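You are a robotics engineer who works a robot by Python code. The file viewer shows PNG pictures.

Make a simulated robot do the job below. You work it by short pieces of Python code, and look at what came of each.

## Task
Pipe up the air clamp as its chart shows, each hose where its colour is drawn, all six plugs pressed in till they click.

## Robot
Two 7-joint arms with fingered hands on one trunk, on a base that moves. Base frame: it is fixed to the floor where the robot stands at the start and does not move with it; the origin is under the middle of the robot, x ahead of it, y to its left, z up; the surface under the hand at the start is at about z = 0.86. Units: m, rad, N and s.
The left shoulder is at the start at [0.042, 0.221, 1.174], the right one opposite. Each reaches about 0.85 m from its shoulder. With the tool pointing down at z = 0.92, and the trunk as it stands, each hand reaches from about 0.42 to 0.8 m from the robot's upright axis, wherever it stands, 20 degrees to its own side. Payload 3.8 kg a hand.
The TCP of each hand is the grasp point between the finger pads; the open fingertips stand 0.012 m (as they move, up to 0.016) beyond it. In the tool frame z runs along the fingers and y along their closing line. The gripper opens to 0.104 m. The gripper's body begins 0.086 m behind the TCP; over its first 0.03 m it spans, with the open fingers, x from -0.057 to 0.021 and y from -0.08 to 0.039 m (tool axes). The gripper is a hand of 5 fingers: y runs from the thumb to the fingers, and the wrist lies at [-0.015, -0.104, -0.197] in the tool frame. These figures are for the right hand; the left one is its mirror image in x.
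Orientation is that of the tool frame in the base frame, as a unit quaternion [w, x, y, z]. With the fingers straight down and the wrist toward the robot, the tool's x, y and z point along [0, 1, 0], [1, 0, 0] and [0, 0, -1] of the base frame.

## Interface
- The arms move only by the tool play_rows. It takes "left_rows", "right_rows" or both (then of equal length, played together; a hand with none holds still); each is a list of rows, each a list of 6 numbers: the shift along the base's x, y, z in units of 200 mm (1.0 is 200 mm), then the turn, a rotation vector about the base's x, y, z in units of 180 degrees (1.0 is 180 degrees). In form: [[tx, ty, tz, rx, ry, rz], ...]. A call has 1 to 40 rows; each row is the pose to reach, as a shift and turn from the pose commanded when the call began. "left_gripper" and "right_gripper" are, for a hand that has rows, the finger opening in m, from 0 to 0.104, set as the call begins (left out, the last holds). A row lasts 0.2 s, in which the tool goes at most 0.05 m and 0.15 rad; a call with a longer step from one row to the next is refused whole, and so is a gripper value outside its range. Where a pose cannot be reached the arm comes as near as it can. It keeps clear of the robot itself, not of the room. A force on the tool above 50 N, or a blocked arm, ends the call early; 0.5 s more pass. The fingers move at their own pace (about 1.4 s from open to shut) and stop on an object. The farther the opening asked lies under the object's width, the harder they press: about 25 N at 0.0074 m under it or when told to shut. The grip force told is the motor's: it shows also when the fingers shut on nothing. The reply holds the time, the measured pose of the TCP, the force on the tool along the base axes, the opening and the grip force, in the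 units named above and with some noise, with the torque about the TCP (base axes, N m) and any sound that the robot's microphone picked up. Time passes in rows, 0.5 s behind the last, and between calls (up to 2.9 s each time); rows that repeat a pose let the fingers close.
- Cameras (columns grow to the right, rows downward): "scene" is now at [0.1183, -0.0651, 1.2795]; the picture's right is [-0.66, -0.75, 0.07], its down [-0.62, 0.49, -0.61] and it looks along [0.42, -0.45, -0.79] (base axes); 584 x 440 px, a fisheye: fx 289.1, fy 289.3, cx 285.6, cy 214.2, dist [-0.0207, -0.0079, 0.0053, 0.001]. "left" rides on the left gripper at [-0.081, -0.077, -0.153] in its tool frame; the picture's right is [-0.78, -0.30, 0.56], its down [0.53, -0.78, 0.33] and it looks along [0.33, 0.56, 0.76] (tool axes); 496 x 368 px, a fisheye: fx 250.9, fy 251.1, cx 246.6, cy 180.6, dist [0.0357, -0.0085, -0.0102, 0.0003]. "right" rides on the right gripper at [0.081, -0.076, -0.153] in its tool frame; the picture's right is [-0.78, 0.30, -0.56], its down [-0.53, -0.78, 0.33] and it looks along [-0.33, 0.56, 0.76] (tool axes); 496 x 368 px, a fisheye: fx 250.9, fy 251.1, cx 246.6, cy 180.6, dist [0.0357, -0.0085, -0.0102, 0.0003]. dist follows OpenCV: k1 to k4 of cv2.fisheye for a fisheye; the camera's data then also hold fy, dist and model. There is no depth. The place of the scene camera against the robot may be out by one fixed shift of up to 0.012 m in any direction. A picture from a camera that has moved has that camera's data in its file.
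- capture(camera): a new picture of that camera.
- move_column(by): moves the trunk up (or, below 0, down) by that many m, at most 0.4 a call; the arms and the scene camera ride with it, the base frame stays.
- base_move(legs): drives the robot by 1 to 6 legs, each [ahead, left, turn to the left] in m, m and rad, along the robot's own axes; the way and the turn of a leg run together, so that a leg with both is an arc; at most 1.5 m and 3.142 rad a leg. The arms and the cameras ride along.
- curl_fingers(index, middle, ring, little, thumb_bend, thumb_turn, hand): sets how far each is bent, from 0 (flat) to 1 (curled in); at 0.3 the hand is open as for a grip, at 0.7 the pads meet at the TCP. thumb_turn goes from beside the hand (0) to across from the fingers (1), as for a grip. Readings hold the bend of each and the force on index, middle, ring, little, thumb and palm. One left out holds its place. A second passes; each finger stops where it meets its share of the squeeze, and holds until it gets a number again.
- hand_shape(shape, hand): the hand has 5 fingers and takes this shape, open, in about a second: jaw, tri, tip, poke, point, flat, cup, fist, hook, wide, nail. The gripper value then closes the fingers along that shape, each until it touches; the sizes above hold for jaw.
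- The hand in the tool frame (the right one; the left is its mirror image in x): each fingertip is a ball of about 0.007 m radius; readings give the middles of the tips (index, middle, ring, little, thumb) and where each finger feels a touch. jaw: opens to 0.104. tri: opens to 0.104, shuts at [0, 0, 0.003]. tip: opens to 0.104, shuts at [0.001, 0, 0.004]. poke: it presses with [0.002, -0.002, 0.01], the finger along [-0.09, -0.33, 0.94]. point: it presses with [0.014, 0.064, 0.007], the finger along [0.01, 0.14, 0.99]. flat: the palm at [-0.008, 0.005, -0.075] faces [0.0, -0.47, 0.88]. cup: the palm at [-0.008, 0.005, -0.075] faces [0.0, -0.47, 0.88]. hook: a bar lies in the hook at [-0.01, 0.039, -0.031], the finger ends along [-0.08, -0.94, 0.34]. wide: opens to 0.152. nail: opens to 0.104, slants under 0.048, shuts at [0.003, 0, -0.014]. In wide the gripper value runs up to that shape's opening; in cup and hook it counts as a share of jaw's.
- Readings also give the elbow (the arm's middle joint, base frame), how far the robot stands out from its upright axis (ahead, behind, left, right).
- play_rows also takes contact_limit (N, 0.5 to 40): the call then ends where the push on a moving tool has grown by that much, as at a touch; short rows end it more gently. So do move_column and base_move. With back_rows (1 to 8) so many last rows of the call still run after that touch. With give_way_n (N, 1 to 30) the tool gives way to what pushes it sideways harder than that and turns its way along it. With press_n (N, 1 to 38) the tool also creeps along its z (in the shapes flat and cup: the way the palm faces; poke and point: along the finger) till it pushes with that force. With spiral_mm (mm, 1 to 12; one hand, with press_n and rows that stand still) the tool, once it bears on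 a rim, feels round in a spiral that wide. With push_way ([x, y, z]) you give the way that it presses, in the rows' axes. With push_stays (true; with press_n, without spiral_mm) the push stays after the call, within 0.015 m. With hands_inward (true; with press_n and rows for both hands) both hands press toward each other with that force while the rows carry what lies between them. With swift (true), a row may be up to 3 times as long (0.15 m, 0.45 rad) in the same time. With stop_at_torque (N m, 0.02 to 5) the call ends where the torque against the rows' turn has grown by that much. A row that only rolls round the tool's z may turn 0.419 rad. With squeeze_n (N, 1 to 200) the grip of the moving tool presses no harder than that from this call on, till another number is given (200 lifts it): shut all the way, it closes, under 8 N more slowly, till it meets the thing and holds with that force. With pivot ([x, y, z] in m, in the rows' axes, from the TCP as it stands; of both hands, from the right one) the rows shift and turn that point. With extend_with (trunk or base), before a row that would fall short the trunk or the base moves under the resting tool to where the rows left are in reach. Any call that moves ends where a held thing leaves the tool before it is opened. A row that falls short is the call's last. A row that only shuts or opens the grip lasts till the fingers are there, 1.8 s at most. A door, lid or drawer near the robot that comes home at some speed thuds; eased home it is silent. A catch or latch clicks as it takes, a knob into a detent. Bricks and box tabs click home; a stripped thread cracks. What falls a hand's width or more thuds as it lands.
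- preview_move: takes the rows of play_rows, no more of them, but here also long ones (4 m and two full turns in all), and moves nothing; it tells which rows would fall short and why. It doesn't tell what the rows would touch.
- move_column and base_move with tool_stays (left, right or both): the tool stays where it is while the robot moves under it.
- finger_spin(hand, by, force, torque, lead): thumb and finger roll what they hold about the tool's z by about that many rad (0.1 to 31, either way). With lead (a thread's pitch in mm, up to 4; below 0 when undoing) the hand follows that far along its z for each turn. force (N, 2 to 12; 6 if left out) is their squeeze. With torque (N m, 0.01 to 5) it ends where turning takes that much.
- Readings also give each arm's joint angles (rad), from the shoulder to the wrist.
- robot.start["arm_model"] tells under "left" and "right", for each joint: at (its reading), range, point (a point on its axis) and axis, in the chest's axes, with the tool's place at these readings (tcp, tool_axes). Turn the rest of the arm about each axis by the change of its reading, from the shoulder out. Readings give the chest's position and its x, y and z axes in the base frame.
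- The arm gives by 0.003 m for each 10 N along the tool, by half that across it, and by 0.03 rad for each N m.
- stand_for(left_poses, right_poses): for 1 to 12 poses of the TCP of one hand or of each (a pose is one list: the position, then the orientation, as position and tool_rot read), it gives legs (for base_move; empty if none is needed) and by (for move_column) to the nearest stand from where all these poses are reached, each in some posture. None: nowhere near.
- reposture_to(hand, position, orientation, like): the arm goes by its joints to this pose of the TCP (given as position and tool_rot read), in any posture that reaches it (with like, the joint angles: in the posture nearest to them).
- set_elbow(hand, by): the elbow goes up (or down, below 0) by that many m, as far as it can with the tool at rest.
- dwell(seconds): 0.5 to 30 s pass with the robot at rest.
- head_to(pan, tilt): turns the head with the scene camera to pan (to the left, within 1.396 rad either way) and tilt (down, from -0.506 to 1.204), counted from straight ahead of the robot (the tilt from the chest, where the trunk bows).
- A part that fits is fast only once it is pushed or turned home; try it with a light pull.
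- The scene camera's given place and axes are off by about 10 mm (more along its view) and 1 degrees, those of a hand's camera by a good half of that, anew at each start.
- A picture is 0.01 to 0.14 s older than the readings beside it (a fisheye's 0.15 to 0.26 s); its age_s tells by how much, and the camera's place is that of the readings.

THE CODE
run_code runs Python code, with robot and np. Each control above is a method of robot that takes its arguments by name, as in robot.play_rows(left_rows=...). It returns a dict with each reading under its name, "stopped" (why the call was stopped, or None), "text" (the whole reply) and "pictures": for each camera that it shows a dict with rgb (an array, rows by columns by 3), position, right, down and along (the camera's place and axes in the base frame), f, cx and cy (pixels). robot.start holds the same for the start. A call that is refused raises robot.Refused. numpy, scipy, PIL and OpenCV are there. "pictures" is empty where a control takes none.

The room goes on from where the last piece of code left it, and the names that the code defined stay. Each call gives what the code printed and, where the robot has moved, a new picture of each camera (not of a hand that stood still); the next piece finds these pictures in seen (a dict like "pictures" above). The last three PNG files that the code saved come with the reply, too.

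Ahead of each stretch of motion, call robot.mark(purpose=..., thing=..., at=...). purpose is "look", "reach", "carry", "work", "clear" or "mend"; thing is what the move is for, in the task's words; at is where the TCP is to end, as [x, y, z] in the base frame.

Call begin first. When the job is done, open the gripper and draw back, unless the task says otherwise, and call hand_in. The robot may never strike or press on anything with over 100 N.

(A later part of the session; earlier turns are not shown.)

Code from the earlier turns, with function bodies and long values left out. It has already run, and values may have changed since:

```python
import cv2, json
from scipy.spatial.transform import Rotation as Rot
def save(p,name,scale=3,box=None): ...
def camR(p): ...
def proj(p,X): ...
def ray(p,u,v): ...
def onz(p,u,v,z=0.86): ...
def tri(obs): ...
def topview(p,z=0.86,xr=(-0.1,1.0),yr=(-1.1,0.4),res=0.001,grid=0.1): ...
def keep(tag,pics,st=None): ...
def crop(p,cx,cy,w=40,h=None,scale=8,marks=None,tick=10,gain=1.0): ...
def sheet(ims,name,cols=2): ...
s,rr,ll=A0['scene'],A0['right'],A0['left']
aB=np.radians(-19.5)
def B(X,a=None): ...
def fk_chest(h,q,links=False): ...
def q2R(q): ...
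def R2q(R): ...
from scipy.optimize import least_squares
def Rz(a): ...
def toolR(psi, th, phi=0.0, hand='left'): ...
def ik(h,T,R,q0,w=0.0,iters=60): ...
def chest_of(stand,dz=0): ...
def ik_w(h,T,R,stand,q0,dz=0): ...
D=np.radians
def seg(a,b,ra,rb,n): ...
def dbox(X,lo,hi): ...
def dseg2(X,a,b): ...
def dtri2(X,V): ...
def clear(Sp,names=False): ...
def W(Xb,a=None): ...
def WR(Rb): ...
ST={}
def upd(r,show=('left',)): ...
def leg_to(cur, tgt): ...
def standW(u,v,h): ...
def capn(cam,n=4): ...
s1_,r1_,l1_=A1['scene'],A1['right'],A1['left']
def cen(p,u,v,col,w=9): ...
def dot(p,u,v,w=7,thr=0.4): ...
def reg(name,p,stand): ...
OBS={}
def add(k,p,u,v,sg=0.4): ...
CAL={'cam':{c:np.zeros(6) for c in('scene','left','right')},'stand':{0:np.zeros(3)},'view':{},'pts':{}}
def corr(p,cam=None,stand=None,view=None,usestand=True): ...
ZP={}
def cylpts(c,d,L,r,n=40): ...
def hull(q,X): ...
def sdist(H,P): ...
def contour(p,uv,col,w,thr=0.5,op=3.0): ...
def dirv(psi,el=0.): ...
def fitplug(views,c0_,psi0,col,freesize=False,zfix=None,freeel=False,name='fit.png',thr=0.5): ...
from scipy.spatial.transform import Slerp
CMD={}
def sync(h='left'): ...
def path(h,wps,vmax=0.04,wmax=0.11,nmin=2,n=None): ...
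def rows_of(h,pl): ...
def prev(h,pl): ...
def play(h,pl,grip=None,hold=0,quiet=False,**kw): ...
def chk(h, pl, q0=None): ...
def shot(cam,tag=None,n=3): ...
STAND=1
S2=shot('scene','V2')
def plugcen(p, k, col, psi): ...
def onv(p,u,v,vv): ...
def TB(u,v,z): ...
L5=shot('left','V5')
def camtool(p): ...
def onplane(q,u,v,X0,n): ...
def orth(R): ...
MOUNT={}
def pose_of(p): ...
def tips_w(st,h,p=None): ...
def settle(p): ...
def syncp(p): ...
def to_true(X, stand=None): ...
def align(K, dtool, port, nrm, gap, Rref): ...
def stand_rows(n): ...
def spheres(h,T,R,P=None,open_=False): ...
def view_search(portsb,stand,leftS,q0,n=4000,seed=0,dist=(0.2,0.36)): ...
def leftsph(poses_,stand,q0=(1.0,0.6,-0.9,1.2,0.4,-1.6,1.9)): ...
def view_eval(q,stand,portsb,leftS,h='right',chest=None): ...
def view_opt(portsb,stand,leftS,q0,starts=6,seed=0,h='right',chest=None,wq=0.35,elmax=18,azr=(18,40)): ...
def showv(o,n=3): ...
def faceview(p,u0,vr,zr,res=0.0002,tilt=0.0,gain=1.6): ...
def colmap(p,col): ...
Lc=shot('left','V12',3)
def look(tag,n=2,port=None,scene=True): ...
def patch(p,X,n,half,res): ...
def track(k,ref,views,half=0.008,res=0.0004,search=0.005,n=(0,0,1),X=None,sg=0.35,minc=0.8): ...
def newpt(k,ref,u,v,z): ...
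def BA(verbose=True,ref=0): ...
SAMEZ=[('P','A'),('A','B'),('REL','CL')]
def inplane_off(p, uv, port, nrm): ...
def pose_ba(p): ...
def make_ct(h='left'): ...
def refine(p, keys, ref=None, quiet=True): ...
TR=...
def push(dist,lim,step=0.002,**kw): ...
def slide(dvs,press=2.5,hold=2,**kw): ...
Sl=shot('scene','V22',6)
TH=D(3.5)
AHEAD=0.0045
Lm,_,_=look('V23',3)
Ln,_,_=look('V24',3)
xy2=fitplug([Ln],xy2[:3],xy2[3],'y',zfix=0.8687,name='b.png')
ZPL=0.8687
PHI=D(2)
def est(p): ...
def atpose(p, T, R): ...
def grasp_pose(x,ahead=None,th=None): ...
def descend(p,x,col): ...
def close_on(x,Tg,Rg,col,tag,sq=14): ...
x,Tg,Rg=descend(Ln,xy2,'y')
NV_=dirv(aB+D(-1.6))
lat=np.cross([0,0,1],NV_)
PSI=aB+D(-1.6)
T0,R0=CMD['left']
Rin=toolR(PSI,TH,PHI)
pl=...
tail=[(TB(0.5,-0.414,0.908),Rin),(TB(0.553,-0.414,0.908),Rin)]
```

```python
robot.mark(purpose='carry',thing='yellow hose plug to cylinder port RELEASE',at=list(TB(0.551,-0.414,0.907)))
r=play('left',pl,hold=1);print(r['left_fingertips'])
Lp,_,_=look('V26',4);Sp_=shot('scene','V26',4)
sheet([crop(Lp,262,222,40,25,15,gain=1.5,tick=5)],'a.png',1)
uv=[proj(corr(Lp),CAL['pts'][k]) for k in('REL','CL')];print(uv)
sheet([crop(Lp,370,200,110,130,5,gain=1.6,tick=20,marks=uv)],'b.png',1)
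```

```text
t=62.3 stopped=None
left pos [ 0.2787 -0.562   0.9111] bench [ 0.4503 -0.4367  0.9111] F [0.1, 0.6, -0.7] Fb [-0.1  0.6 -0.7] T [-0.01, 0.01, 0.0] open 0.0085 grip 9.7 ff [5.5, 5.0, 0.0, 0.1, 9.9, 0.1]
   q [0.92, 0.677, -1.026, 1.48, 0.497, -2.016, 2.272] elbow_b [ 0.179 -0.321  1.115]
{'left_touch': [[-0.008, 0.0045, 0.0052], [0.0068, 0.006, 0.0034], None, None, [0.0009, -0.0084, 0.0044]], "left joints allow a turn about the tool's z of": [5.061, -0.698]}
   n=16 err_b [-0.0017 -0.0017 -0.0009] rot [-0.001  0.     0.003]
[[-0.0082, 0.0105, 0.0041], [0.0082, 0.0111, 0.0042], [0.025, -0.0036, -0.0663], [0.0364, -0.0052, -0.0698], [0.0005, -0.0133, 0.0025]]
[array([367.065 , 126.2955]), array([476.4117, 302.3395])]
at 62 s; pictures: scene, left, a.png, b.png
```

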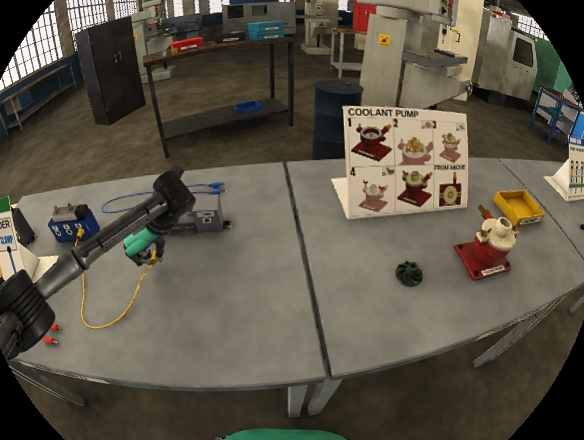

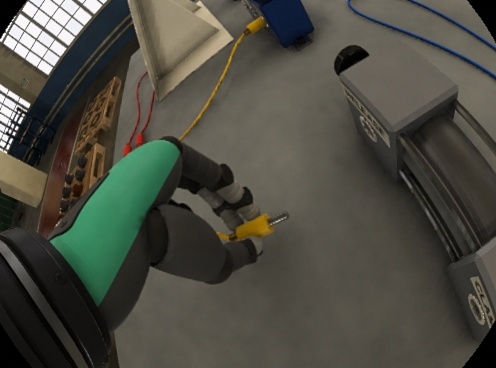

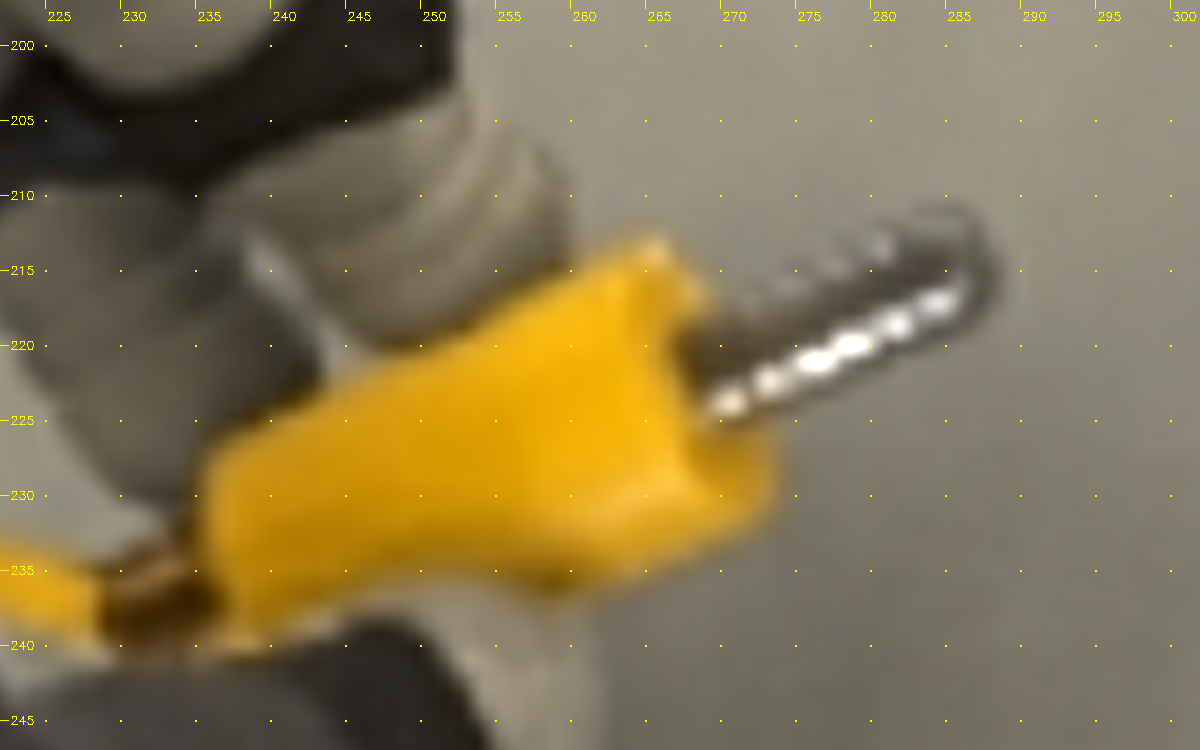

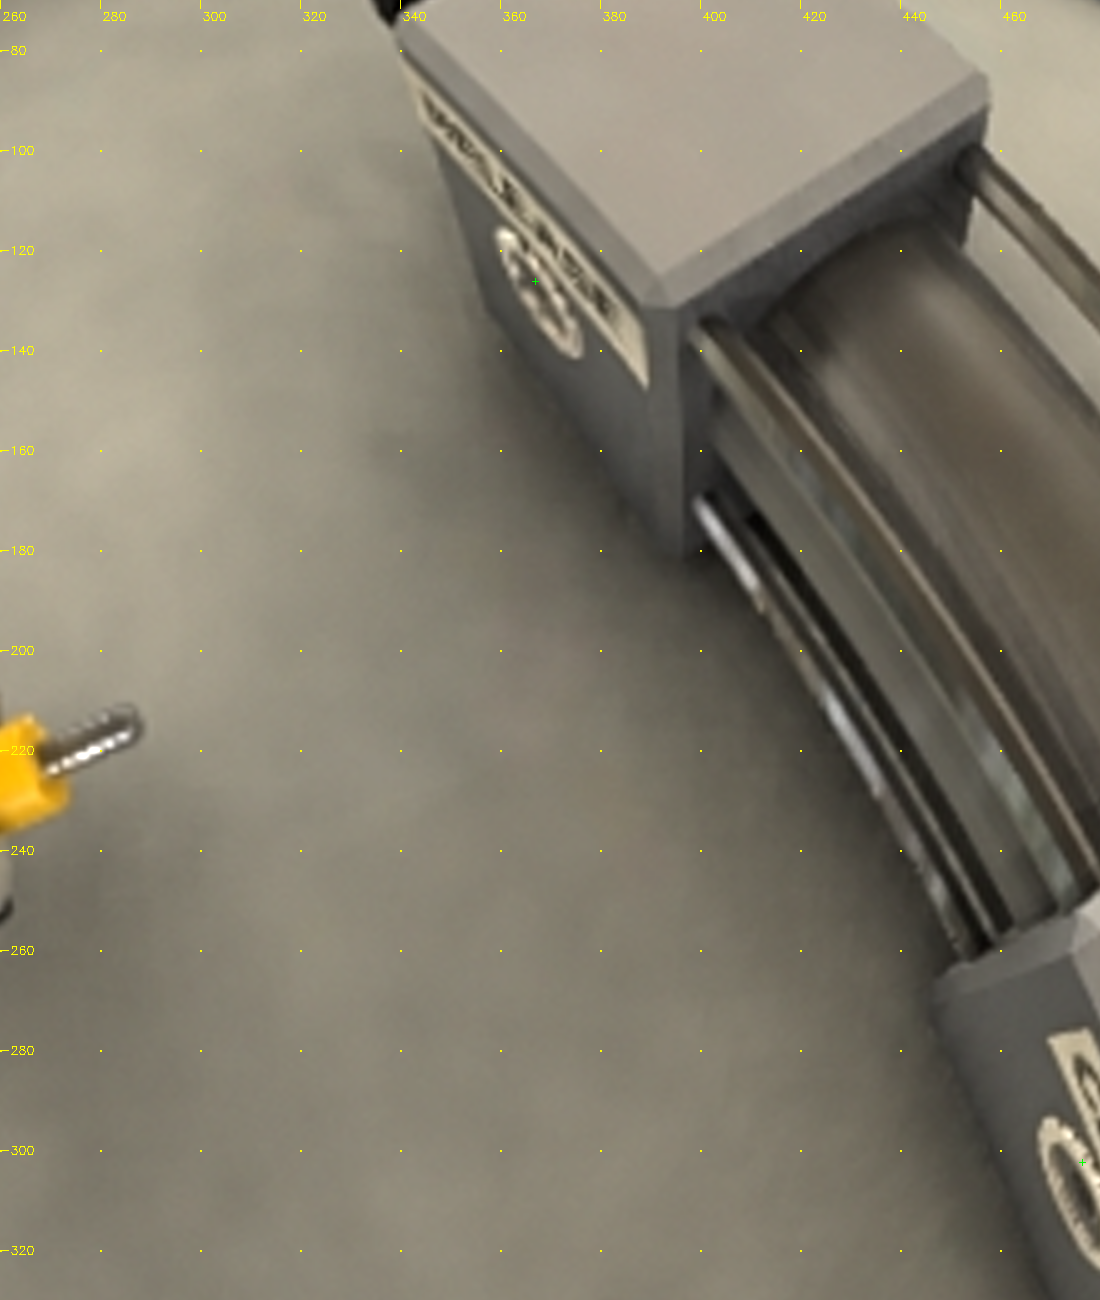

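```python
def ringfit(p,X0,nrm,Ri=0.0068,Ro=0.0108,show=None):
    q=corr(p);a=np.cross([0,0,1.],nrm);b=np.array([0,0,1.]);g=np.asarray(p['rgb']).astype(np.float32).mean(2)
    bb=proj(q,np.array([X0+a*i*0.018+b*j*0.018 for i in(-1,1) for j in(-1,1)]));u0,v0=np.floor(bb.min(0)).astype(int)-2;u1,v1=np.ceil(bb.max(0)).astype(int)+2
    u0=max(u0,0);v0=max(v0,0);u1=min(u1,g.shape[1]-1);v1=min(v1,g.shape[0]-1);ss=4
    U,V=np.meshgrid(u0+(np.arange((u1-u0+1)*ss)+0.5)/ss-0.5,v0+(np.arange((v1-v0+1)*ss)+0.5)/ss-0.5)
    x=(U-q['cx'])/q['f'];y=(V-q['cy'])/q['fy'];td=np.hypot(x,y)+1e-12;th=td.copy();k=q['dist']
    for _ in range(8): th-=(th*(1+k[0]*th**2+k[1]*th**4+k[2]*th**6+k[3]*th**8)-td)/(1+3*k[0]*th**2+5*k[1]*th**4+7*k[2]*th**6+9*k[3]*th**8)
    d=np.stack([np.sin(th)*x/td,np.sin(th)*y/td,np.cos(th)],-1)@camR(q).T;o=q['position'];Pp=o+d*(((X0-o)@nrm)/(d@nrm))[...,None]-X0;A_=Pp@a;B_=Pp@b
    dn=lambda m:cv2.resize(m.astype(np.float32),None,fx=1/ss,fy=1/ss,interpolation=cv2.INTER_AREA);G=g[v0:v1+1,u0:u1+1];sm=lambda t:1/(1+np.exp(-np.clip(t/0.00025,-30,30)))
    ctr=np.zeros(2)
    for it in range(2):
        msk=(dn(np.hypot(A_-ctr[0],B_-ctr[1]))<0.0165)&(G>0)
        def f(z):
            r=np.hypot(A_-z[0],B_-z[1]);bl=lambda m:dn(cv2.GaussianBlur(m.astype(np.float32),(0,0),0.55*ss))[msk]
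            M=np.c_[bl(sm(r-z[2])*sm(z[3]-r)),bl(sm(0.004-r)),bl(sm(B_-z[1]-0.0125)*sm(LW-np.abs(A_-z[0]))),np.ones(msk.sum())];c=np.linalg.lstsq(M,G[msk],rcond=None)[0]
            return np.r_[(M@c-G[msk])/12,(z[2]-Ri)/0.0003,(z[3]-Ro)/0.0003]
        LW=0.012 if abs(B(X0)[1]+0.117)<0.08 else 0.022
        o_=least_squares(f,[ctr[0],ctr[1],Ri,Ro],x_scale=0.001,loss='soft_l1',jac=lambda z:np.array([(f(z+1e-4*e)-f(z-1e-4*e))/2e-4 for e in np.eye(4)]).T);ctr=o_.x[:2]
    X=X0+a*ctr[0]+b*ctr[1];uv=proj(q,X);t=np.linspace(0,2*np.pi,24,endpoint=False)
    if show is not None:
        w=int(max(u1-u0,v1-v0)/2)+2;show.append(crop(p,uv[0],uv[1],w,w,max(4,int(170/w)),gain=1.4,marks=list(proj(q,X+o_.x[3]*(np.outer(np.cos(t),a)+np.outer(np.sin(t),b))))+[tuple(uv)+((255,0,0),)]))
    return uv,o_.x
ims=[]
for k,vs in dict(REL=[Lp,s1_,Sl,s,rr],CL=[Lp,s1_,Sl,Sp_,s,r1_],B=[L5,S2,s,rr],A=[L5,S2,s,rr,ll],P=[L5,S2,rr,ll]).items():
    for p in vs:
        X0=CAL['pts'][k]
        if p is Lp: X0=onplane(corr(p),*{'REL':(368,128.5),'CL':(477,308.5)}[k],X0,NV_)
        uv,z=ringfit(p,X0,NV_,show=ims);old=[o[1:3] for o in OBS[k] if o[0]==p['name']];print(k,p['name'],np.round(uv,2),old,np.round(z*1000,1));add(k,p,uv[0],uv[1],0.3)
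sheet(ims,'a.png',6)
```

```text
REL V26left [367.5  128.32] [] [ 0.9 -0.8  7.  11.6]
REL A1scene [153.09 223.69] [(153.0, 223.6)] [ 1.1  0.5  6.9 11.8]
REL V22scene [153.88 224.52] [] [-0.5 -0.3  7.  11.5]
REL A0scene [354.06 136.78] [(354.0, 136.8)] [ 0.  -0.2  7.7 11. ]
REL A0right [235.11 251.51] [(235.3, 251.7)] [-0.4  0.1  6.9 11.4]
CL V26left [475.88 309.14] [] [-0.7 -3.2  7.8 11.8]
CL A1scene [205.47 219.32] [(205.3, 219.2)] [-0.2 -0.5  7.  11.5]
CL V22scene [206.33 220.16] [] [-2.5 -0.9  7.4 11.1]
CL V26scene [206.44 219.86] [] [-2.9 -0.7  7.4 11. ]
CL A0scene [399.1  131.02] [(398.5, 131.7)] [-2.1 -0.4  7.  11.1]
CL A1right [34.9  34.97] [(35.0, 34.8)] [-1.3  1.   6.9 11. ]
B V5left [362.6  131.73] [(362.8, 132.2)] [ 0.4  0.1  6.9 11.6]
B V2scene [ 80.48 229.79] [(80.5, 229.7)] [-0.9  0.3  7.8 10.8]
B A0scene [251.15 154.05] [(251.0, 154.0)] [-0.1  0.6  7.4 11.8]
B A0right [163.13 165.13] [(163.0, 165.2)] [-0.3  0.4  6.7 11.5]
A V5left [334.91  96.02] [(335.2, 96.0)] [ 0.7 -0.5  7.2 11.7]
A V2scene [ 68.45 230.98] [(68.4, 230.9)] [ 0.1 -0.5  7.9 10.8]
A A0scene [227.4  159.07] [(227.2, 159.2)] [-0.1  0.   7.6 11. ]
A A0right [149.23 147.33] [(149.3, 147.5)] [ 0.3 -0.3  6.2 11.7]
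A A0left [476.08 152.65] [(475.7, 152.3)] [-1.6 -2.   7.5 11. ]
P V5left [311.93  68.89] [(312.1, 69.5)] [-0.1  0.8  6.8 11.4]
P V2scene [ 57.32 231.91] [(57.5, 231.7)] [-0.1 -0.1  7.7 11.2]
P A0right [136.23 130.02] [(136.3, 130.2)] [ 0.3  0.6  6.9 12.1]
P A0left [448.34 159.49] [(448.0, 159.5)] [-0.3 -0.8  7.6 11. ]
at 62 s; pictures: none, as the robot has not moved
```

```python
for k in('vbolt','foot'):
    print(k,track(k,L5,[Lp],half=0.009,res=0.0006,search=0.006,sg=0.5,minc=0.7))
SAMEZ+=[('B','REL')]
add('cyA',Lp,391.5,128.5,0.4);add('cyB',Lp,457.3,86,0.4);add('cyC',Lp,338.5,75,0.5);add('cyD',Lp,475,254,0.5)
for k in('cyA','cyB','cyC','cyD'): CAL['pts'][k]=onz(corr(Lp),*OBS[k][0][1:3],0.937)
BA(1)
for k in['P','A','B','REL','CL','OUT']: print(k,'bench',B(CAL['pts'][k]),CAL['sd'][k])
CTM=make_ct();CT=CTM
Tp_,Rp_=pose_ba(Lp);print('BA pose',B(Tp_),'cmd',B(CMD['left'][0]),'rot',np.degrees(B(Rot.from_matrix(Rp_@CMD['left'][1].T).as_rotvec())))
print([ (k,B(onplane(corr(Lp),*OBS[k][0][1:3],CAL['pts']['REL']+NV_*0.0015,NV_))) for k in('cyA','cyC','cyD')])
def inhand(fpx,kpx,z0,th=None,droop=0.0):
    # front-face centre and tip in the tool frame; z0: axis depth at x=0; level when the hand leans by th
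    n=toolR(0,TH if th is None else th,PHI).T@[0,0,1.];X0=np.array([0,0,z0])
    F=onplane(CT,*fpx,X0-n*droop*0.6,n);K=onplane(CT,*kpx,X0-n*droop,n);d=(K-F)/np.linalg.norm(K-F)
    print('front',F,'tip',K,'len %.4f'%np.linalg.norm(K-F),'yaw %.1f'%np.degrees(np.arctan2(d[1],-d[0])));return F,K,d
Fc,Kt,dt=inhand((268.8,222.5),(287.6,214.0),0.0036,droop=0.001)
inhand((269.7,223),(287.8,213.8),0.0036)
```

```text
vbolt [('V26left', 0.69, 'x')]
foot [('V26left', 0.97)]
A0scene rms 0.34 [('chBR', [1.5, -0.1])] [-0.4  0.9  0.7  0.9  0.1  0.5]
cost 110.8 zt 0.8614 +- 0.0007 left cam [-0.0012 -0.0043  0.0001 -0.0111 -0.0011 -0.0058] {1: array([ 0.0006,  0.0002, -0.0006]), 0: array([0., 0., 0.])}
P bench [ 0.5788 -0.0673  0.9043] [0.001  0.0008 0.0009]
A bench [ 0.5773 -0.1172  0.9043] [0.001  0.0008 0.0009]
B bench [ 0.576  -0.1668  0.9044] [0.0011 0.0009 0.0009]
REL bench [ 0.5688 -0.414   0.9044] [0.0012 0.0011 0.0009]
CL bench [ 0.5646 -0.5578  0.9044] [0.0014 0.0013 0.0009]
OUT bench [0.5855 0.153  0.9036] [0.0017 0.0014 0.0022]
BA pose [ 0.451  -0.4353  0.9104] cmd [ 0.452 -0.435  0.912] rot [0.1154 0.0179 0.1332]
[('cyA', array([ 0.5694, -0.4465,  0.9416])), ('cyC', array([ 0.5711, -0.3837,  0.9372])), ('cyD', array([ 0.5671, -0.5261,  0.9397]))]
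front [-0.0182 -0.0026  0.0052] tip [-0.0337 -0.0038  0.0065] len 0.0156 yaw -4.1
front [-0.019  -0.0036  0.0046] tip [-0.0343 -0.0041  0.0056] len 0.0153 yaw -2.0
at 62 s; pictures: none, as the robot has not moved
```

```python
port=CAL['pts']['REL'].copy()
CMD['left']=((Tp_+CMD['left'][0])/2*np.array([0,0,1])+Tp_*np.array([1,1,0]),orth(Rp_+CMD['left'][1]))
Tp,Rp=align(Kt,dt,port,NV_,0.008,Rin)
pl=path('left',[(Tp-NV_*0.03+[0,0,0.0005],Rp),(Tp,Rp)],vmax=0.022)
r=play('left',pl,hold=1);print(r['left_fingertips'])
Lq,_,_=look('V27',4)
uv=[proj(corr(Lq),CAL['pts'][k]) for k in('REL','cyA','cyB','cyC','cyD')];print(uv)
sheet([crop(Lq,262,222,40,25,15,gain=1.5,tick=5,marks=uv)],'a.png',1)
sheet([crop(Lq,330,230,100,130,5,gain=1.5,tick=20,marks=uv)],'b.png',1)
```

```text
t=64.0 stopped=None
left pos [ 0.3598 -0.5624  0.9102] bench [ 0.5269 -0.41    0.9102] F [0.4, 0.2, -0.7] Fb [ 0.3  0.3 -0.7] T [-0.02, 0.0, 0.03] open 0.0075 grip 9.6 ff [4.7, 4.9, 0.0, 0.0, 9.4, 0.0]
   q [1.075, 0.532, -1.058, 1.033, 0.468, -1.836, 2.159] elbow_b [ 0.212 -0.363  1.133]
{'left_touch': [[-0.0072, 0.0042, 0.0052], [0.0059, 0.007, 0.0044], None, None, [0.0001, -0.0093, 0.0035]], "left joints allow a turn about the tool's z of": [3.316, -0.524]}
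   n=7 err_b [0.0004 0.0016 0.0021] rot [-0.005 -0.     0.002]
[[-0.0088, 0.0095, 0.0042], [0.0082, 0.0111, 0.0042], [0.025, -0.0036, -0.0663], [0.0364, -0.0052, -0.0698], [0.0005, -0.0133, 0.0025]]
[array([300.5297, 210.7068]), array([304.1273, 241.6626]), array([399.1828, 198.1034]), array([272.1039, 158.2386]), array([347.7948, 389.087 ])]
at 64 s; pictures: scene, left, a.png, b.png
```

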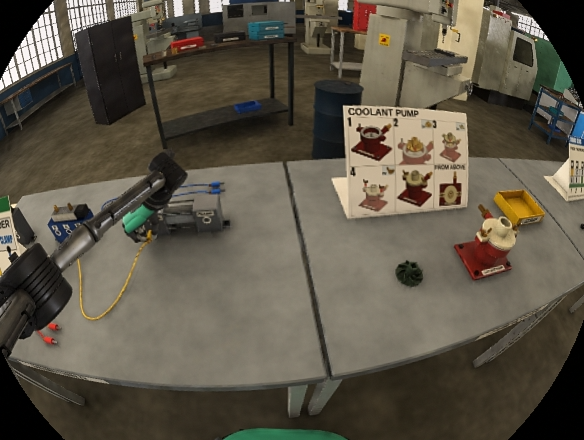

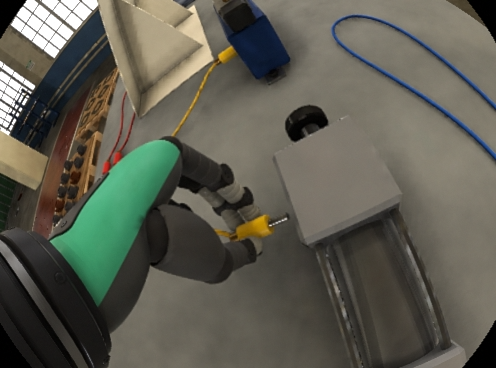

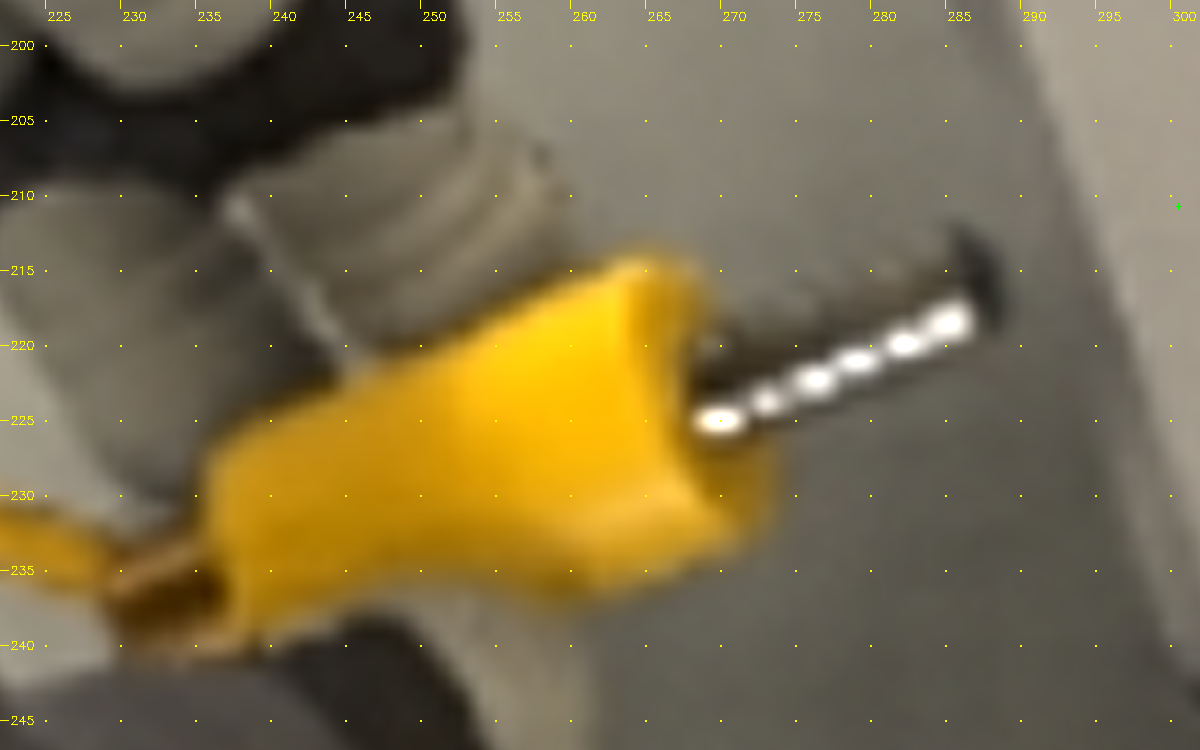

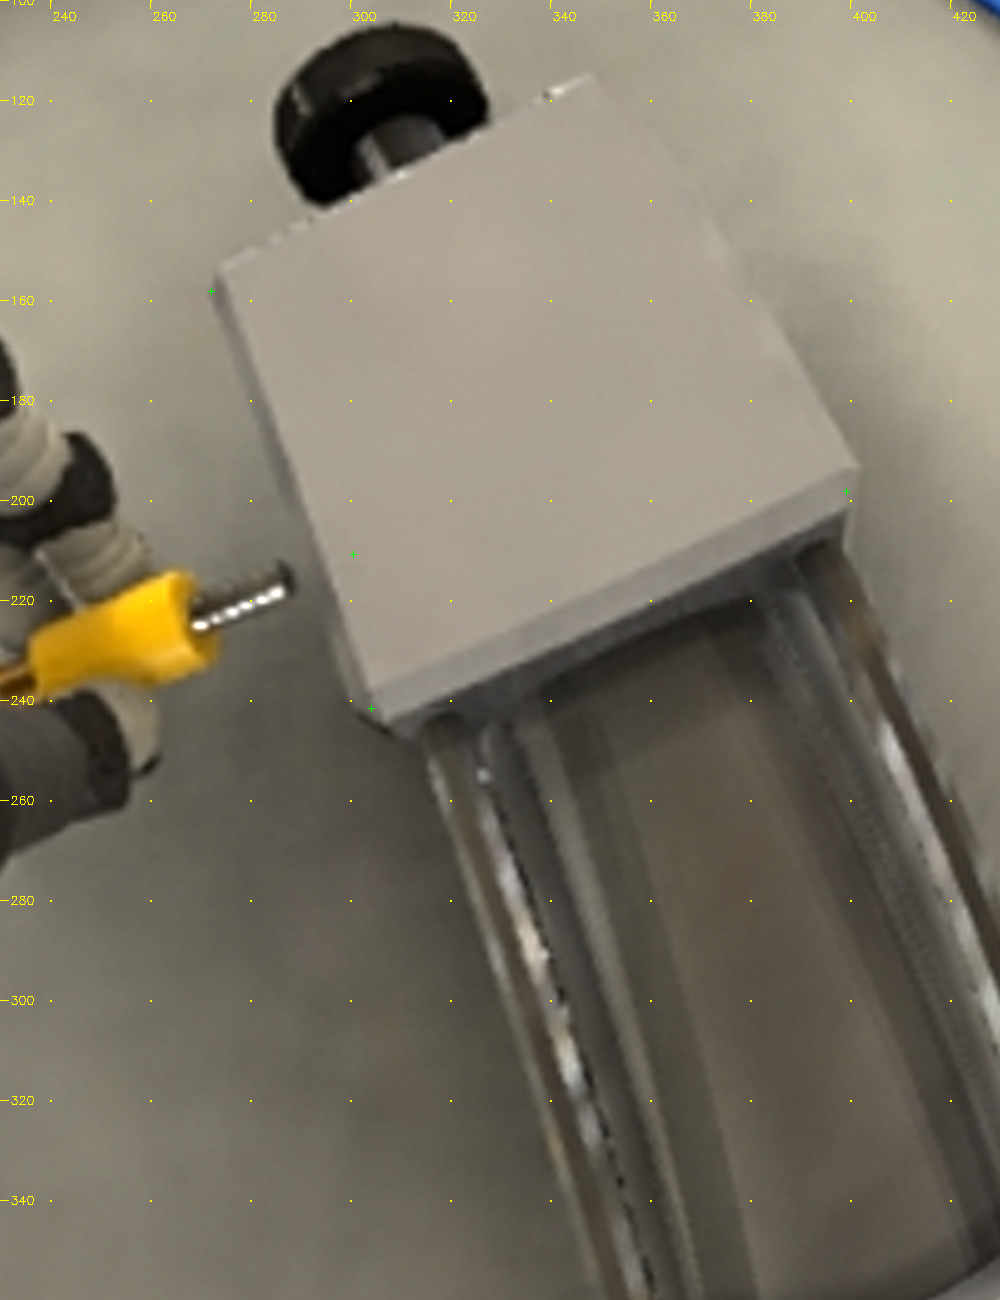

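```python
for k in('cyA','cyB','cyC','cyD'): OBS.pop(k);CAL['pts'].pop(k)
newpt('cyA',Lq,304.3,238.3,0.9414);newpt('cyB',Lq,401.3,193,0.9414);newpt('cyC',Lq,274,153.5,0.9414)
for k in('cyA','cyB','cyC'): print(k,B(CAL['pts'][k]),track(k,Lq,[Lp],half=0.005,res=0.0003,search=0.004,minc=0.6),OBS[k])
for k in('vbolt','foot','gus','vcorF'):
    print(k,track(k,L5 if k!='vcorF' else Lc,[Lq],half=0.009,res=0.0006,search=0.006,sg=0.5,minc=0.7))
sheet([crop(Lp,*OBS[k][-1][1:3],10,10,18,gain=1.5,tick=5,marks=[OBS[k][-1][1:3]]) for k in('cyA','cyB','cyC')]+[crop(Lq,*OBS[k][0][1:3],10,10,18,gain=1.5,tick=5,marks=[OBS[k][0][1:3]]) for k in('cyA','cyB','cyC')],'a.png',3)
for k in('cyA','cyB','cyC'): ZP[k]=(0.080,0.001)
SAMEZ+=[('cyA','cyB'),('cyA','cyC')]
BA(1);CTM=CT=make_ct()
for k in['REL','cyA','cyB','cyC']: print(k,'bench',B(CAL['pts'][k]))
Tq,Rq=pose_ba(Lq);print('BA',B(pose_ba(Lp)[0]),B(Tq),'cmd',B(CMD['left'][0]))
Fc,Kt,dt=inhand((268.6,223.7),(287.8,215.6),0.0036,droop=0.0005)
print('tip-port',1000*B(Tq+Rq@Kt-CAL['pts']['REL']),'ray',inplane_off(Lq,(287.8,215.6),CAL['pts']['REL'],NV_),'dir',np.degrees(np.arctan2(*B(Rq@dt)[[1,0]])))
e=CAL['pts']['cyC']-CAL['pts']['cyA'];print('face normal',np.degrees(np.arctan2(-B(e)[0],B(e)[1])))
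```

```text
cyA [ 0.572  -0.4455  0.9414] [('V26left', 0.84)] [('V27left', 304.3, 238.3, 0.35), ('V26left', 391.9868395727932, 126.38240132785067, 0.35)]
cyB [ 0.6276 -0.4474  0.9414] [('V26left', 0.58, 'x')] [('V27left', 401.3, 193.0, 0.35)]
cyC [ 0.5738 -0.3863  0.9414] [('V26left', 0.14, 'x')] [('V27left', 274.0, 153.5, 0.35)]
vbolt [('V27left', 0.78)]
foot [('V27left', 0.91)]
gus [('V27left', 0.96)]
vcorF [('V27left', 0.57, 'x')]
A0scene rms 0.34 [('chBR', [1.5, -0.1])] [-0.3  0.9  0.6  1.  -0.   0.5]
cost 114.5 zt 0.8612 +- 0.0007 left cam [-0.0011 -0.0044  0.0002 -0.0112 -0.0019 -0.0069] {1: array([ 0.0011,  0.0003, -0.0009]), 0: array([0., 0., 0.])}
REL bench [ 0.5693 -0.4138  0.9043]
cyA bench [ 0.5713 -0.445   0.9408]
cyB bench [ 0.6276 -0.4474  0.9414]
cyC bench [ 0.5738 -0.3863  0.9414]
BA [ 0.4515 -0.4353  0.9104] [ 0.5244 -0.4098  0.9093] cmd [ 0.5265 -0.4116  0.9081]
front [-0.0179 -0.0035  0.0049] tip [-0.0336 -0.0051  0.006 ] len 0.0158 yaw -5.8
tip-port [-10.7088   0.4532   1.8081] ray [-11.2   1.3   0. ] dir -3.3626730591477476
face normal -2.4431158282868006
at 64 s; pictures: a.png
```

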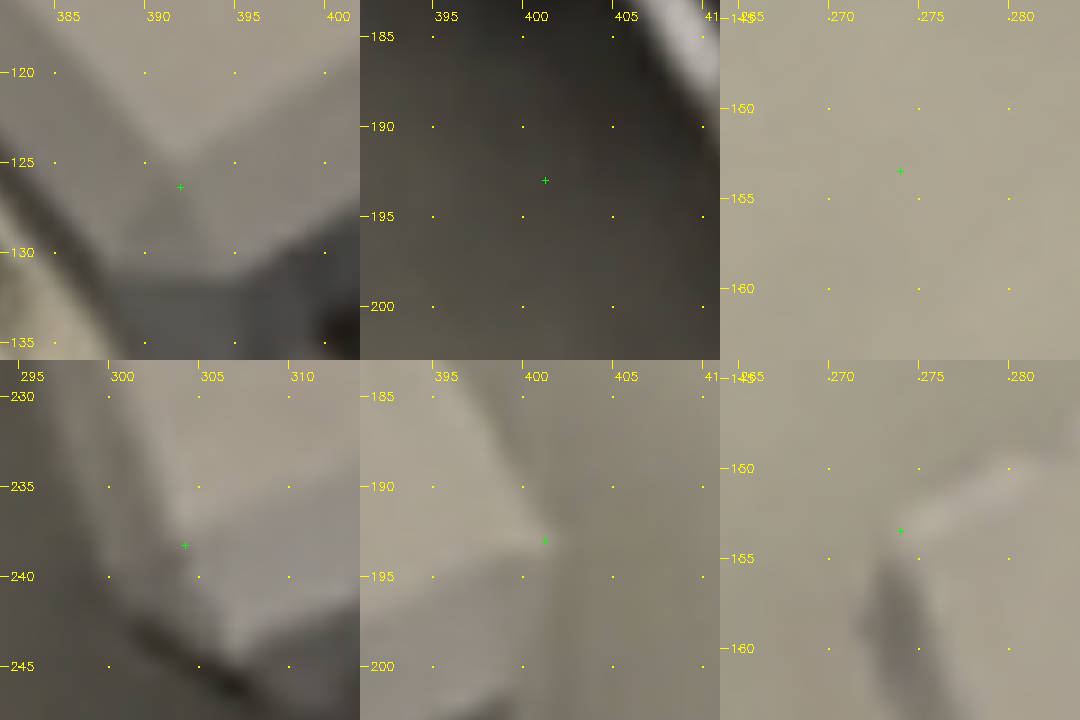

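```python
add('cyA',Lp,391.8,124.9,0.35)
sheet([crop(Lp,454,84,10,10,18,gain=1.5,tick=5,marks=[proj(corr(Lp),CAL['pts']['cyB'])]),crop(Lp,341,74,10,10,18,gain=1.5,tick=5,marks=[proj(corr(Lp),CAL['pts']['cyC'])])],'a.png',2)
BA(1);CTM=CT=make_ct()
for k in['REL','cyA']: print(k,'bench',B(CAL['pts'][k]))
zt_=CAL['pts']['cyA'][2];cA=onz(corr(Lq),304.2,238.3,zt_);cC=onz(corr(Lq),274.5,154.3,zt_);print('corners',B(cA),B(cC),'mid',B((cA+cC)/2))
Tq,Rq=pose_ba(Lq);print('BA',B(pose_ba(Lp)[0]),B(Tq),'cmd',B(CMD['left'][0]))
print('tip-port',1000*B(Tq+Rq@Kt-CAL['pts']['REL']),'ray',inplane_off(Lq,(287.8,215.6),CAL['pts']['REL'],NV_))
```

```text
A0scene rms 0.34 [('chBR', [1.5, -0.1])] [-0.3  0.9  0.6  1.  -0.1  0.5]
cost 114.5 zt 0.8613 +- 0.0007 left cam [-0.001  -0.0044  0.0003 -0.0113 -0.0019 -0.0069] {1: array([ 0.0011,  0.0003, -0.0008]), 0: array([0., 0., 0.])}
REL bench [ 0.5693 -0.4139  0.9043]
cyA bench [ 0.5716 -0.4446  0.9413]
corners [ 0.5716 -0.4446  0.9413] [ 0.5735 -0.3861  0.9413] mid [ 0.5725 -0.4153  0.9413]
BA [ 0.4515 -0.4354  0.9103] [ 0.5245 -0.4093  0.9092] cmd [ 0.5265 -0.4116  0.9081]
tip-port [-10.5353   1.0994   1.7478] ray [-11.    1.9   0. ]
at 64 s; pictures: a.png
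```

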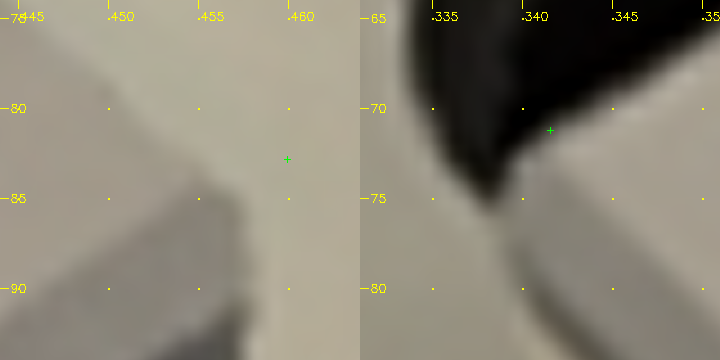

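```python
add('cyB',Lp,454.6,83.8,0.4);add('cyB',Lq,399.3,193.7,0.9);add('cyC',Lp,341.2,72.6,0.4);add('cyC',Lq,274.8,154.2,0.5)
BA(1);CTM=CT=make_ct()
for k in['REL','cyA','cyB','cyC','CL']: print(k,'bench',B(CAL['pts'][k]))
Tq,Rq=pose_ba(Lq);print('BA',B(pose_ba(Lp)[0]),B(Tq),'cmd',B(CMD['left'][0]))
Fc,Kt,dt=inhand((268.6,223.7),(287.8,215.6),0.0036,droop=0.0005)
print('tip-port',1000*B(Tq+Rq@Kt-CAL['pts']['REL']),'ray',inplane_off(Lq,(287.8,215.6),CAL['pts']['REL'],NV_))
```

```text
A0scene rms 0.34 [('chBR', [1.5, -0.1])] [-0.2  0.9  0.6  1.  -0.1  0.5]
cost 119.8 zt 0.8614 +- 0.0007 left cam [-0.0011 -0.0041  0.0004 -0.0101 -0.0017 -0.0074] {1: array([ 0.0012,  0.0006, -0.0009]), 0: array([0., 0., 0.])}
REL bench [ 0.5694 -0.4137  0.9046]
cyA bench [ 0.5717 -0.4443  0.9413]
cyB bench [ 0.6249 -0.4455  0.9412]
cyC bench [ 0.5734 -0.3863  0.9412]
CL bench [ 0.5653 -0.5577  0.9046]
BA [ 0.4517 -0.4354  0.9109] [ 0.5244 -0.4086  0.9084] cmd [ 0.5265 -0.4116  0.9081]
front [-0.0179 -0.0035  0.0049] tip [-0.0336 -0.0051  0.006 ] len 0.0158 yaw -5.8
tip-port [-10.8909   1.5111   0.6742] ray [-11.1   1.8   0. ]
at 64 s; pictures: none, as the robot has not moved
```

```python
def shift_tip(dv,dz,dyaw=0.,dn=0.,dpitch=0.):
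    T,R=CMD['left'];tip=T+R@Kt;Q=Rz(dyaw)@Rot.from_rotvec(-lat*dpitch).as_matrix();return (tip+lat*dv+[0,0,dz]+NV_*dn+Q@(T-tip),Q@R)
def feed(T1,R1,dist,lim=3,pre=2):
    n=int(np.ceil(dist/0.002));pl=[(T1,R1)]*pre+[(T1+NV_*dist*(i+1)/n,R1) for i in range(n)]
    r=play('left',pl,contact_limit=lim);d=(np.array(r['left_position'])-T1)@NV_
    if r['stopped']: CMD['left']=(T1+NV_*d,R1)
    print('   went %.1f mm of %.1f'%(d*1000,dist*1000),r.get('heard'));return r,d
robot.mark(purpose='work',thing='yellow hose plug into cylinder port RELEASE',at=list(CMD['left'][0]+NV_*0.027))
T1,R1=shift_tip(-0.0019,-0.0006,D(1.4),0.005)
r,d=feed(T1,R1,0.018)
for k in('cyA','cyB','cyC'): TR[k]=(Lq,0.005,0.0003,0.004)
CK=['cyA','cyB','cyC','foot','gus','vbolt'];TR['foot']=(Lq,0.01,0.0006,0.006)
Lr,_,_=look('V28',3);refine(Lr,CK);print(B(pose_ba(Lr)[0]))
sheet([crop(Lr,262,222,40,25,15,gain=1.5,tick=5,marks=[proj(corr(Lr),CAL['pts']['REL'])])],'a.png',1)
```

```text
t=66.2 stopped=stopped in row 8 (left hand): the force on the tool changed by as much as was asked; the commanded pose now lies on the row's line, as far along as the tool got
left pos [ 0.3703 -0.5708  0.9088] bench [ 0.5396 -0.4145  0.9088] F [-1.2, 1.1, 0.3] Fb [-1.5  0.6  0.3] T [0.0, -0.01, 0.02] open 0.0082 grip 12.0 ff [7.3, 6.0, 0.1, 0.1, 11.2, 0.0]
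   q [1.114, 0.461, -1.059, 0.902, 0.45, -1.805, 2.145] elbow_b [ 0.221 -0.387  1.14 ]
{'left_touch': [[-0.0084, 0.0043, 0.0048], [0.0058, 0.0054, 0.0043], None, None, [-0.001, -0.0086, 0.0039]], "left joints allow a turn about the tool's z of": [3.316, -0.349], 'stopped in row 8 (left hand)': "the force on the tool changed by as much as was asked; the commanded pose now lies on the row's line, as far along as the tool got"}
   n=11 err_b [-0.0097  0.0006  0.0013] rot [-0.005 -0.005 -0.002]
   went 8.3 mm of 18.0 None
refined V28left 5 marks, cost 9.4 [-1.   2.3 -0.2  0.1 -0.4 -4.6]
[ 0.5382 -0.4129  0.9071]
at 66 s; pictures: scene, left, a.png
```

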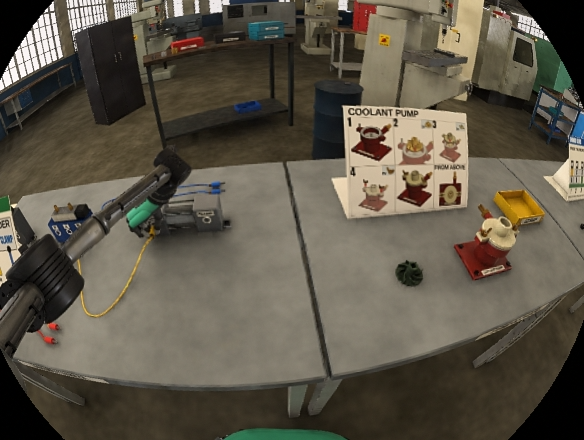

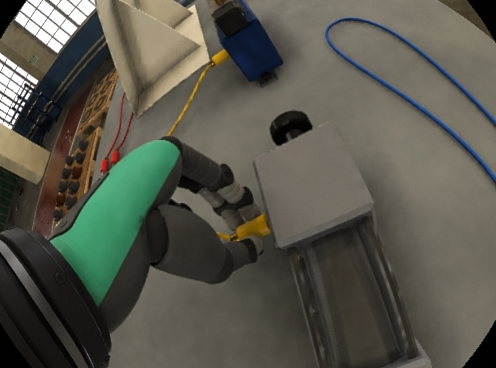

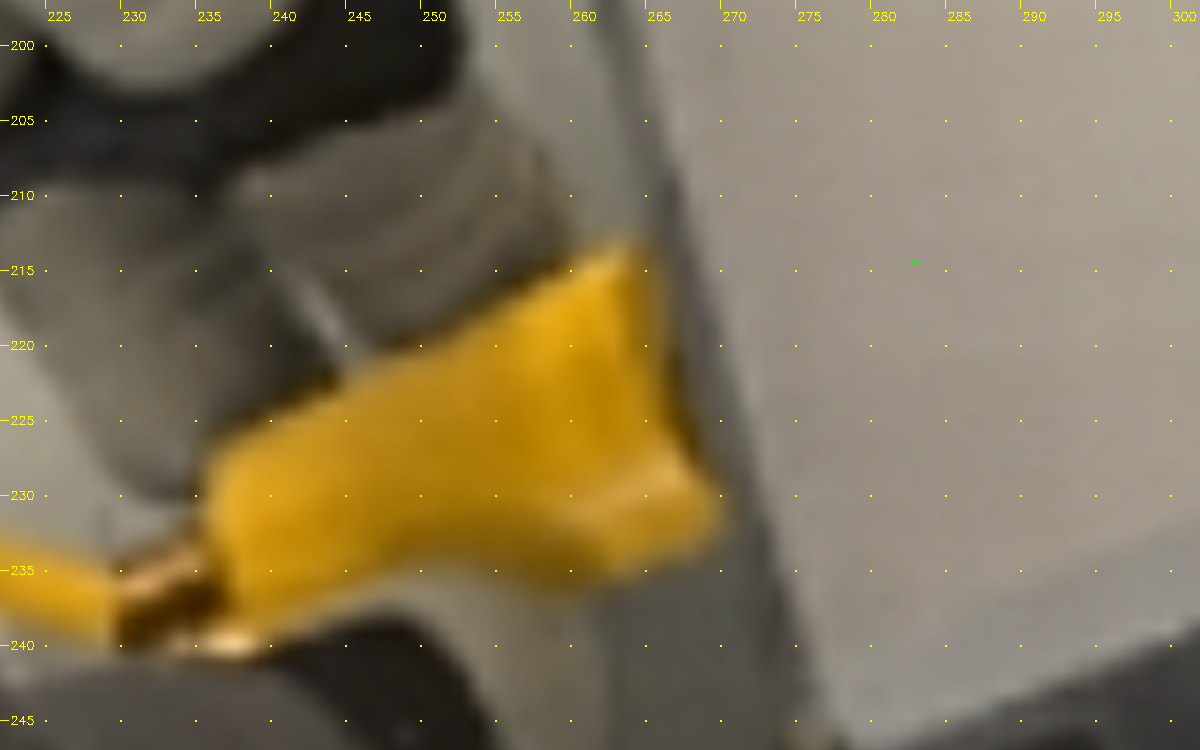

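```python
r=slide([(0.0004,0),(0.0008,0)],press=5,hold=3);print('mean bench',B(r['left_mean force']))
Lr,_,_=look('V29',3);refine(Lr,CK);print(B(pose_ba(Lr)[0]))
sheet([crop(Lr,262,222,40,25,15,gain=1.5,tick=5,marks=[proj(corr(Lr),CAL['pts']['REL'])])],'a.png',1)
```

```text
t=67.4 stopped=None
left pos [ 0.3716 -0.5717  0.9083] bench [ 0.5411 -0.4149  0.9083] F [-1.9, 1.9, 0.9] Fb [-2.4  1.2  0.9] T [0.01, -0.02, 0.03] open 0.0081 grip 14.1 ff [7.2, 7.4, 0.1, 0.0, 12.6, 0.0]
   q [1.115, 0.457, -1.059, 0.888, 0.449, -1.799, 2.14] elbow_b [ 0.221 -0.385  1.14 ]
{'left_mean force': [-2.61, 1.93, 0.44], 'left_touch': [[-0.0079, 0.0053, 0.0044], [0.0065, 0.0055, 0.0044], None, None, [0.0003, -0.0088, 0.0045]], 'right_mean force': [0.37, -0.33, 0.46], "left joints allow a turn about the tool's z of": [3.316, -0.349]}
   n=5 err_b [ 0.0015 -0.0009  0.0008] rot [-0.003 -0.002 -0.002]
   sank 1.5 mm
mean bench [-3.1045  0.9481  0.44  ]
refined V29left 5 marks, cost 13.0 [ 0.1  2.1 -0.4 -0.5 -0.5 -3.8]
[ 0.5391 -0.4131  0.908 ]
at 67 s; pictures: scene, a.png
```

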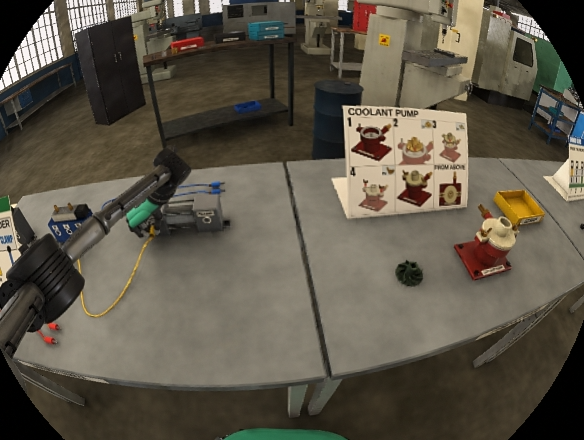

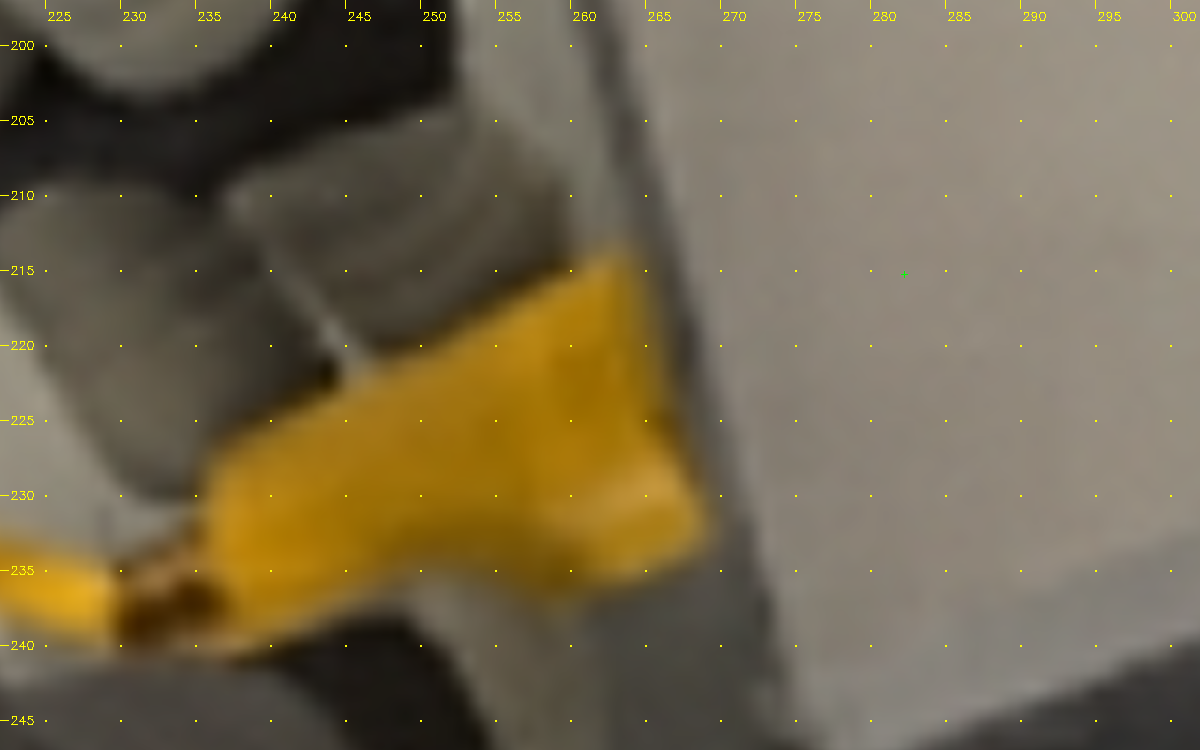

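```python
T1,R1=shift_tip(0.0006,0.0002)
r,d=feed(T1,R1,0.017,lim=12,pre=1)
Lr,_,_=look('V30',3);refine(Lr,CK);print(B(pose_ba(Lr)[0]))
sheet([crop(Lr,262,222,40,25,15,gain=1.5,tick=5,marks=[proj(corr(Lr),CAL['pts']['REL'])])],'a.png',1)
```

```text
t=69.8 stopped=stopped in row 9 (left hand): the force on the tool changed by as much as was asked; the commanded pose now lies on the row's line, as far along as the tool got
left pos [ 0.377  -0.5724  0.9091] bench [ 0.5464 -0.4137  0.9091] F [-4.9, 1.4, 2.1] Fb [-5.1 -0.3  2.1] T [-0.04, -0.01, -0.03] open 0.0081 grip 14.2 ff [7.1, 7.0, 0.0, 0.0, 14.3, 0.1]
   q [1.136, 0.426, -1.056, 0.819, 0.438, -1.778, 2.115] elbow_b [ 0.226 -0.396  1.144]
{'left_touch': [[-0.0092, 0.0044, 0.0043], [0.0073, 0.0067, 0.0043], None, None, [0.0014, -0.0092, 0.0035]], "left joints allow a turn about the tool's z of": [3.142, -0.175], 'stopped in row 9 (left hand)': "the force on the tool changed by as much as was asked; the commanded pose now lies on the row's line, as far along as the tool got"}
   n=10 err_b [-0.0117  0.0001  0.0014] rot [-0.005  0.004  0.002]
   went 5.3 mm of 17.0 None
refined V30left 5 marks, cost 11.1 [-1.2  1.   0.2  0.8 -0.7 -5.5]
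[ 0.5453 -0.4114  0.9073]
at 70 s; pictures: scene, left, a.png
```

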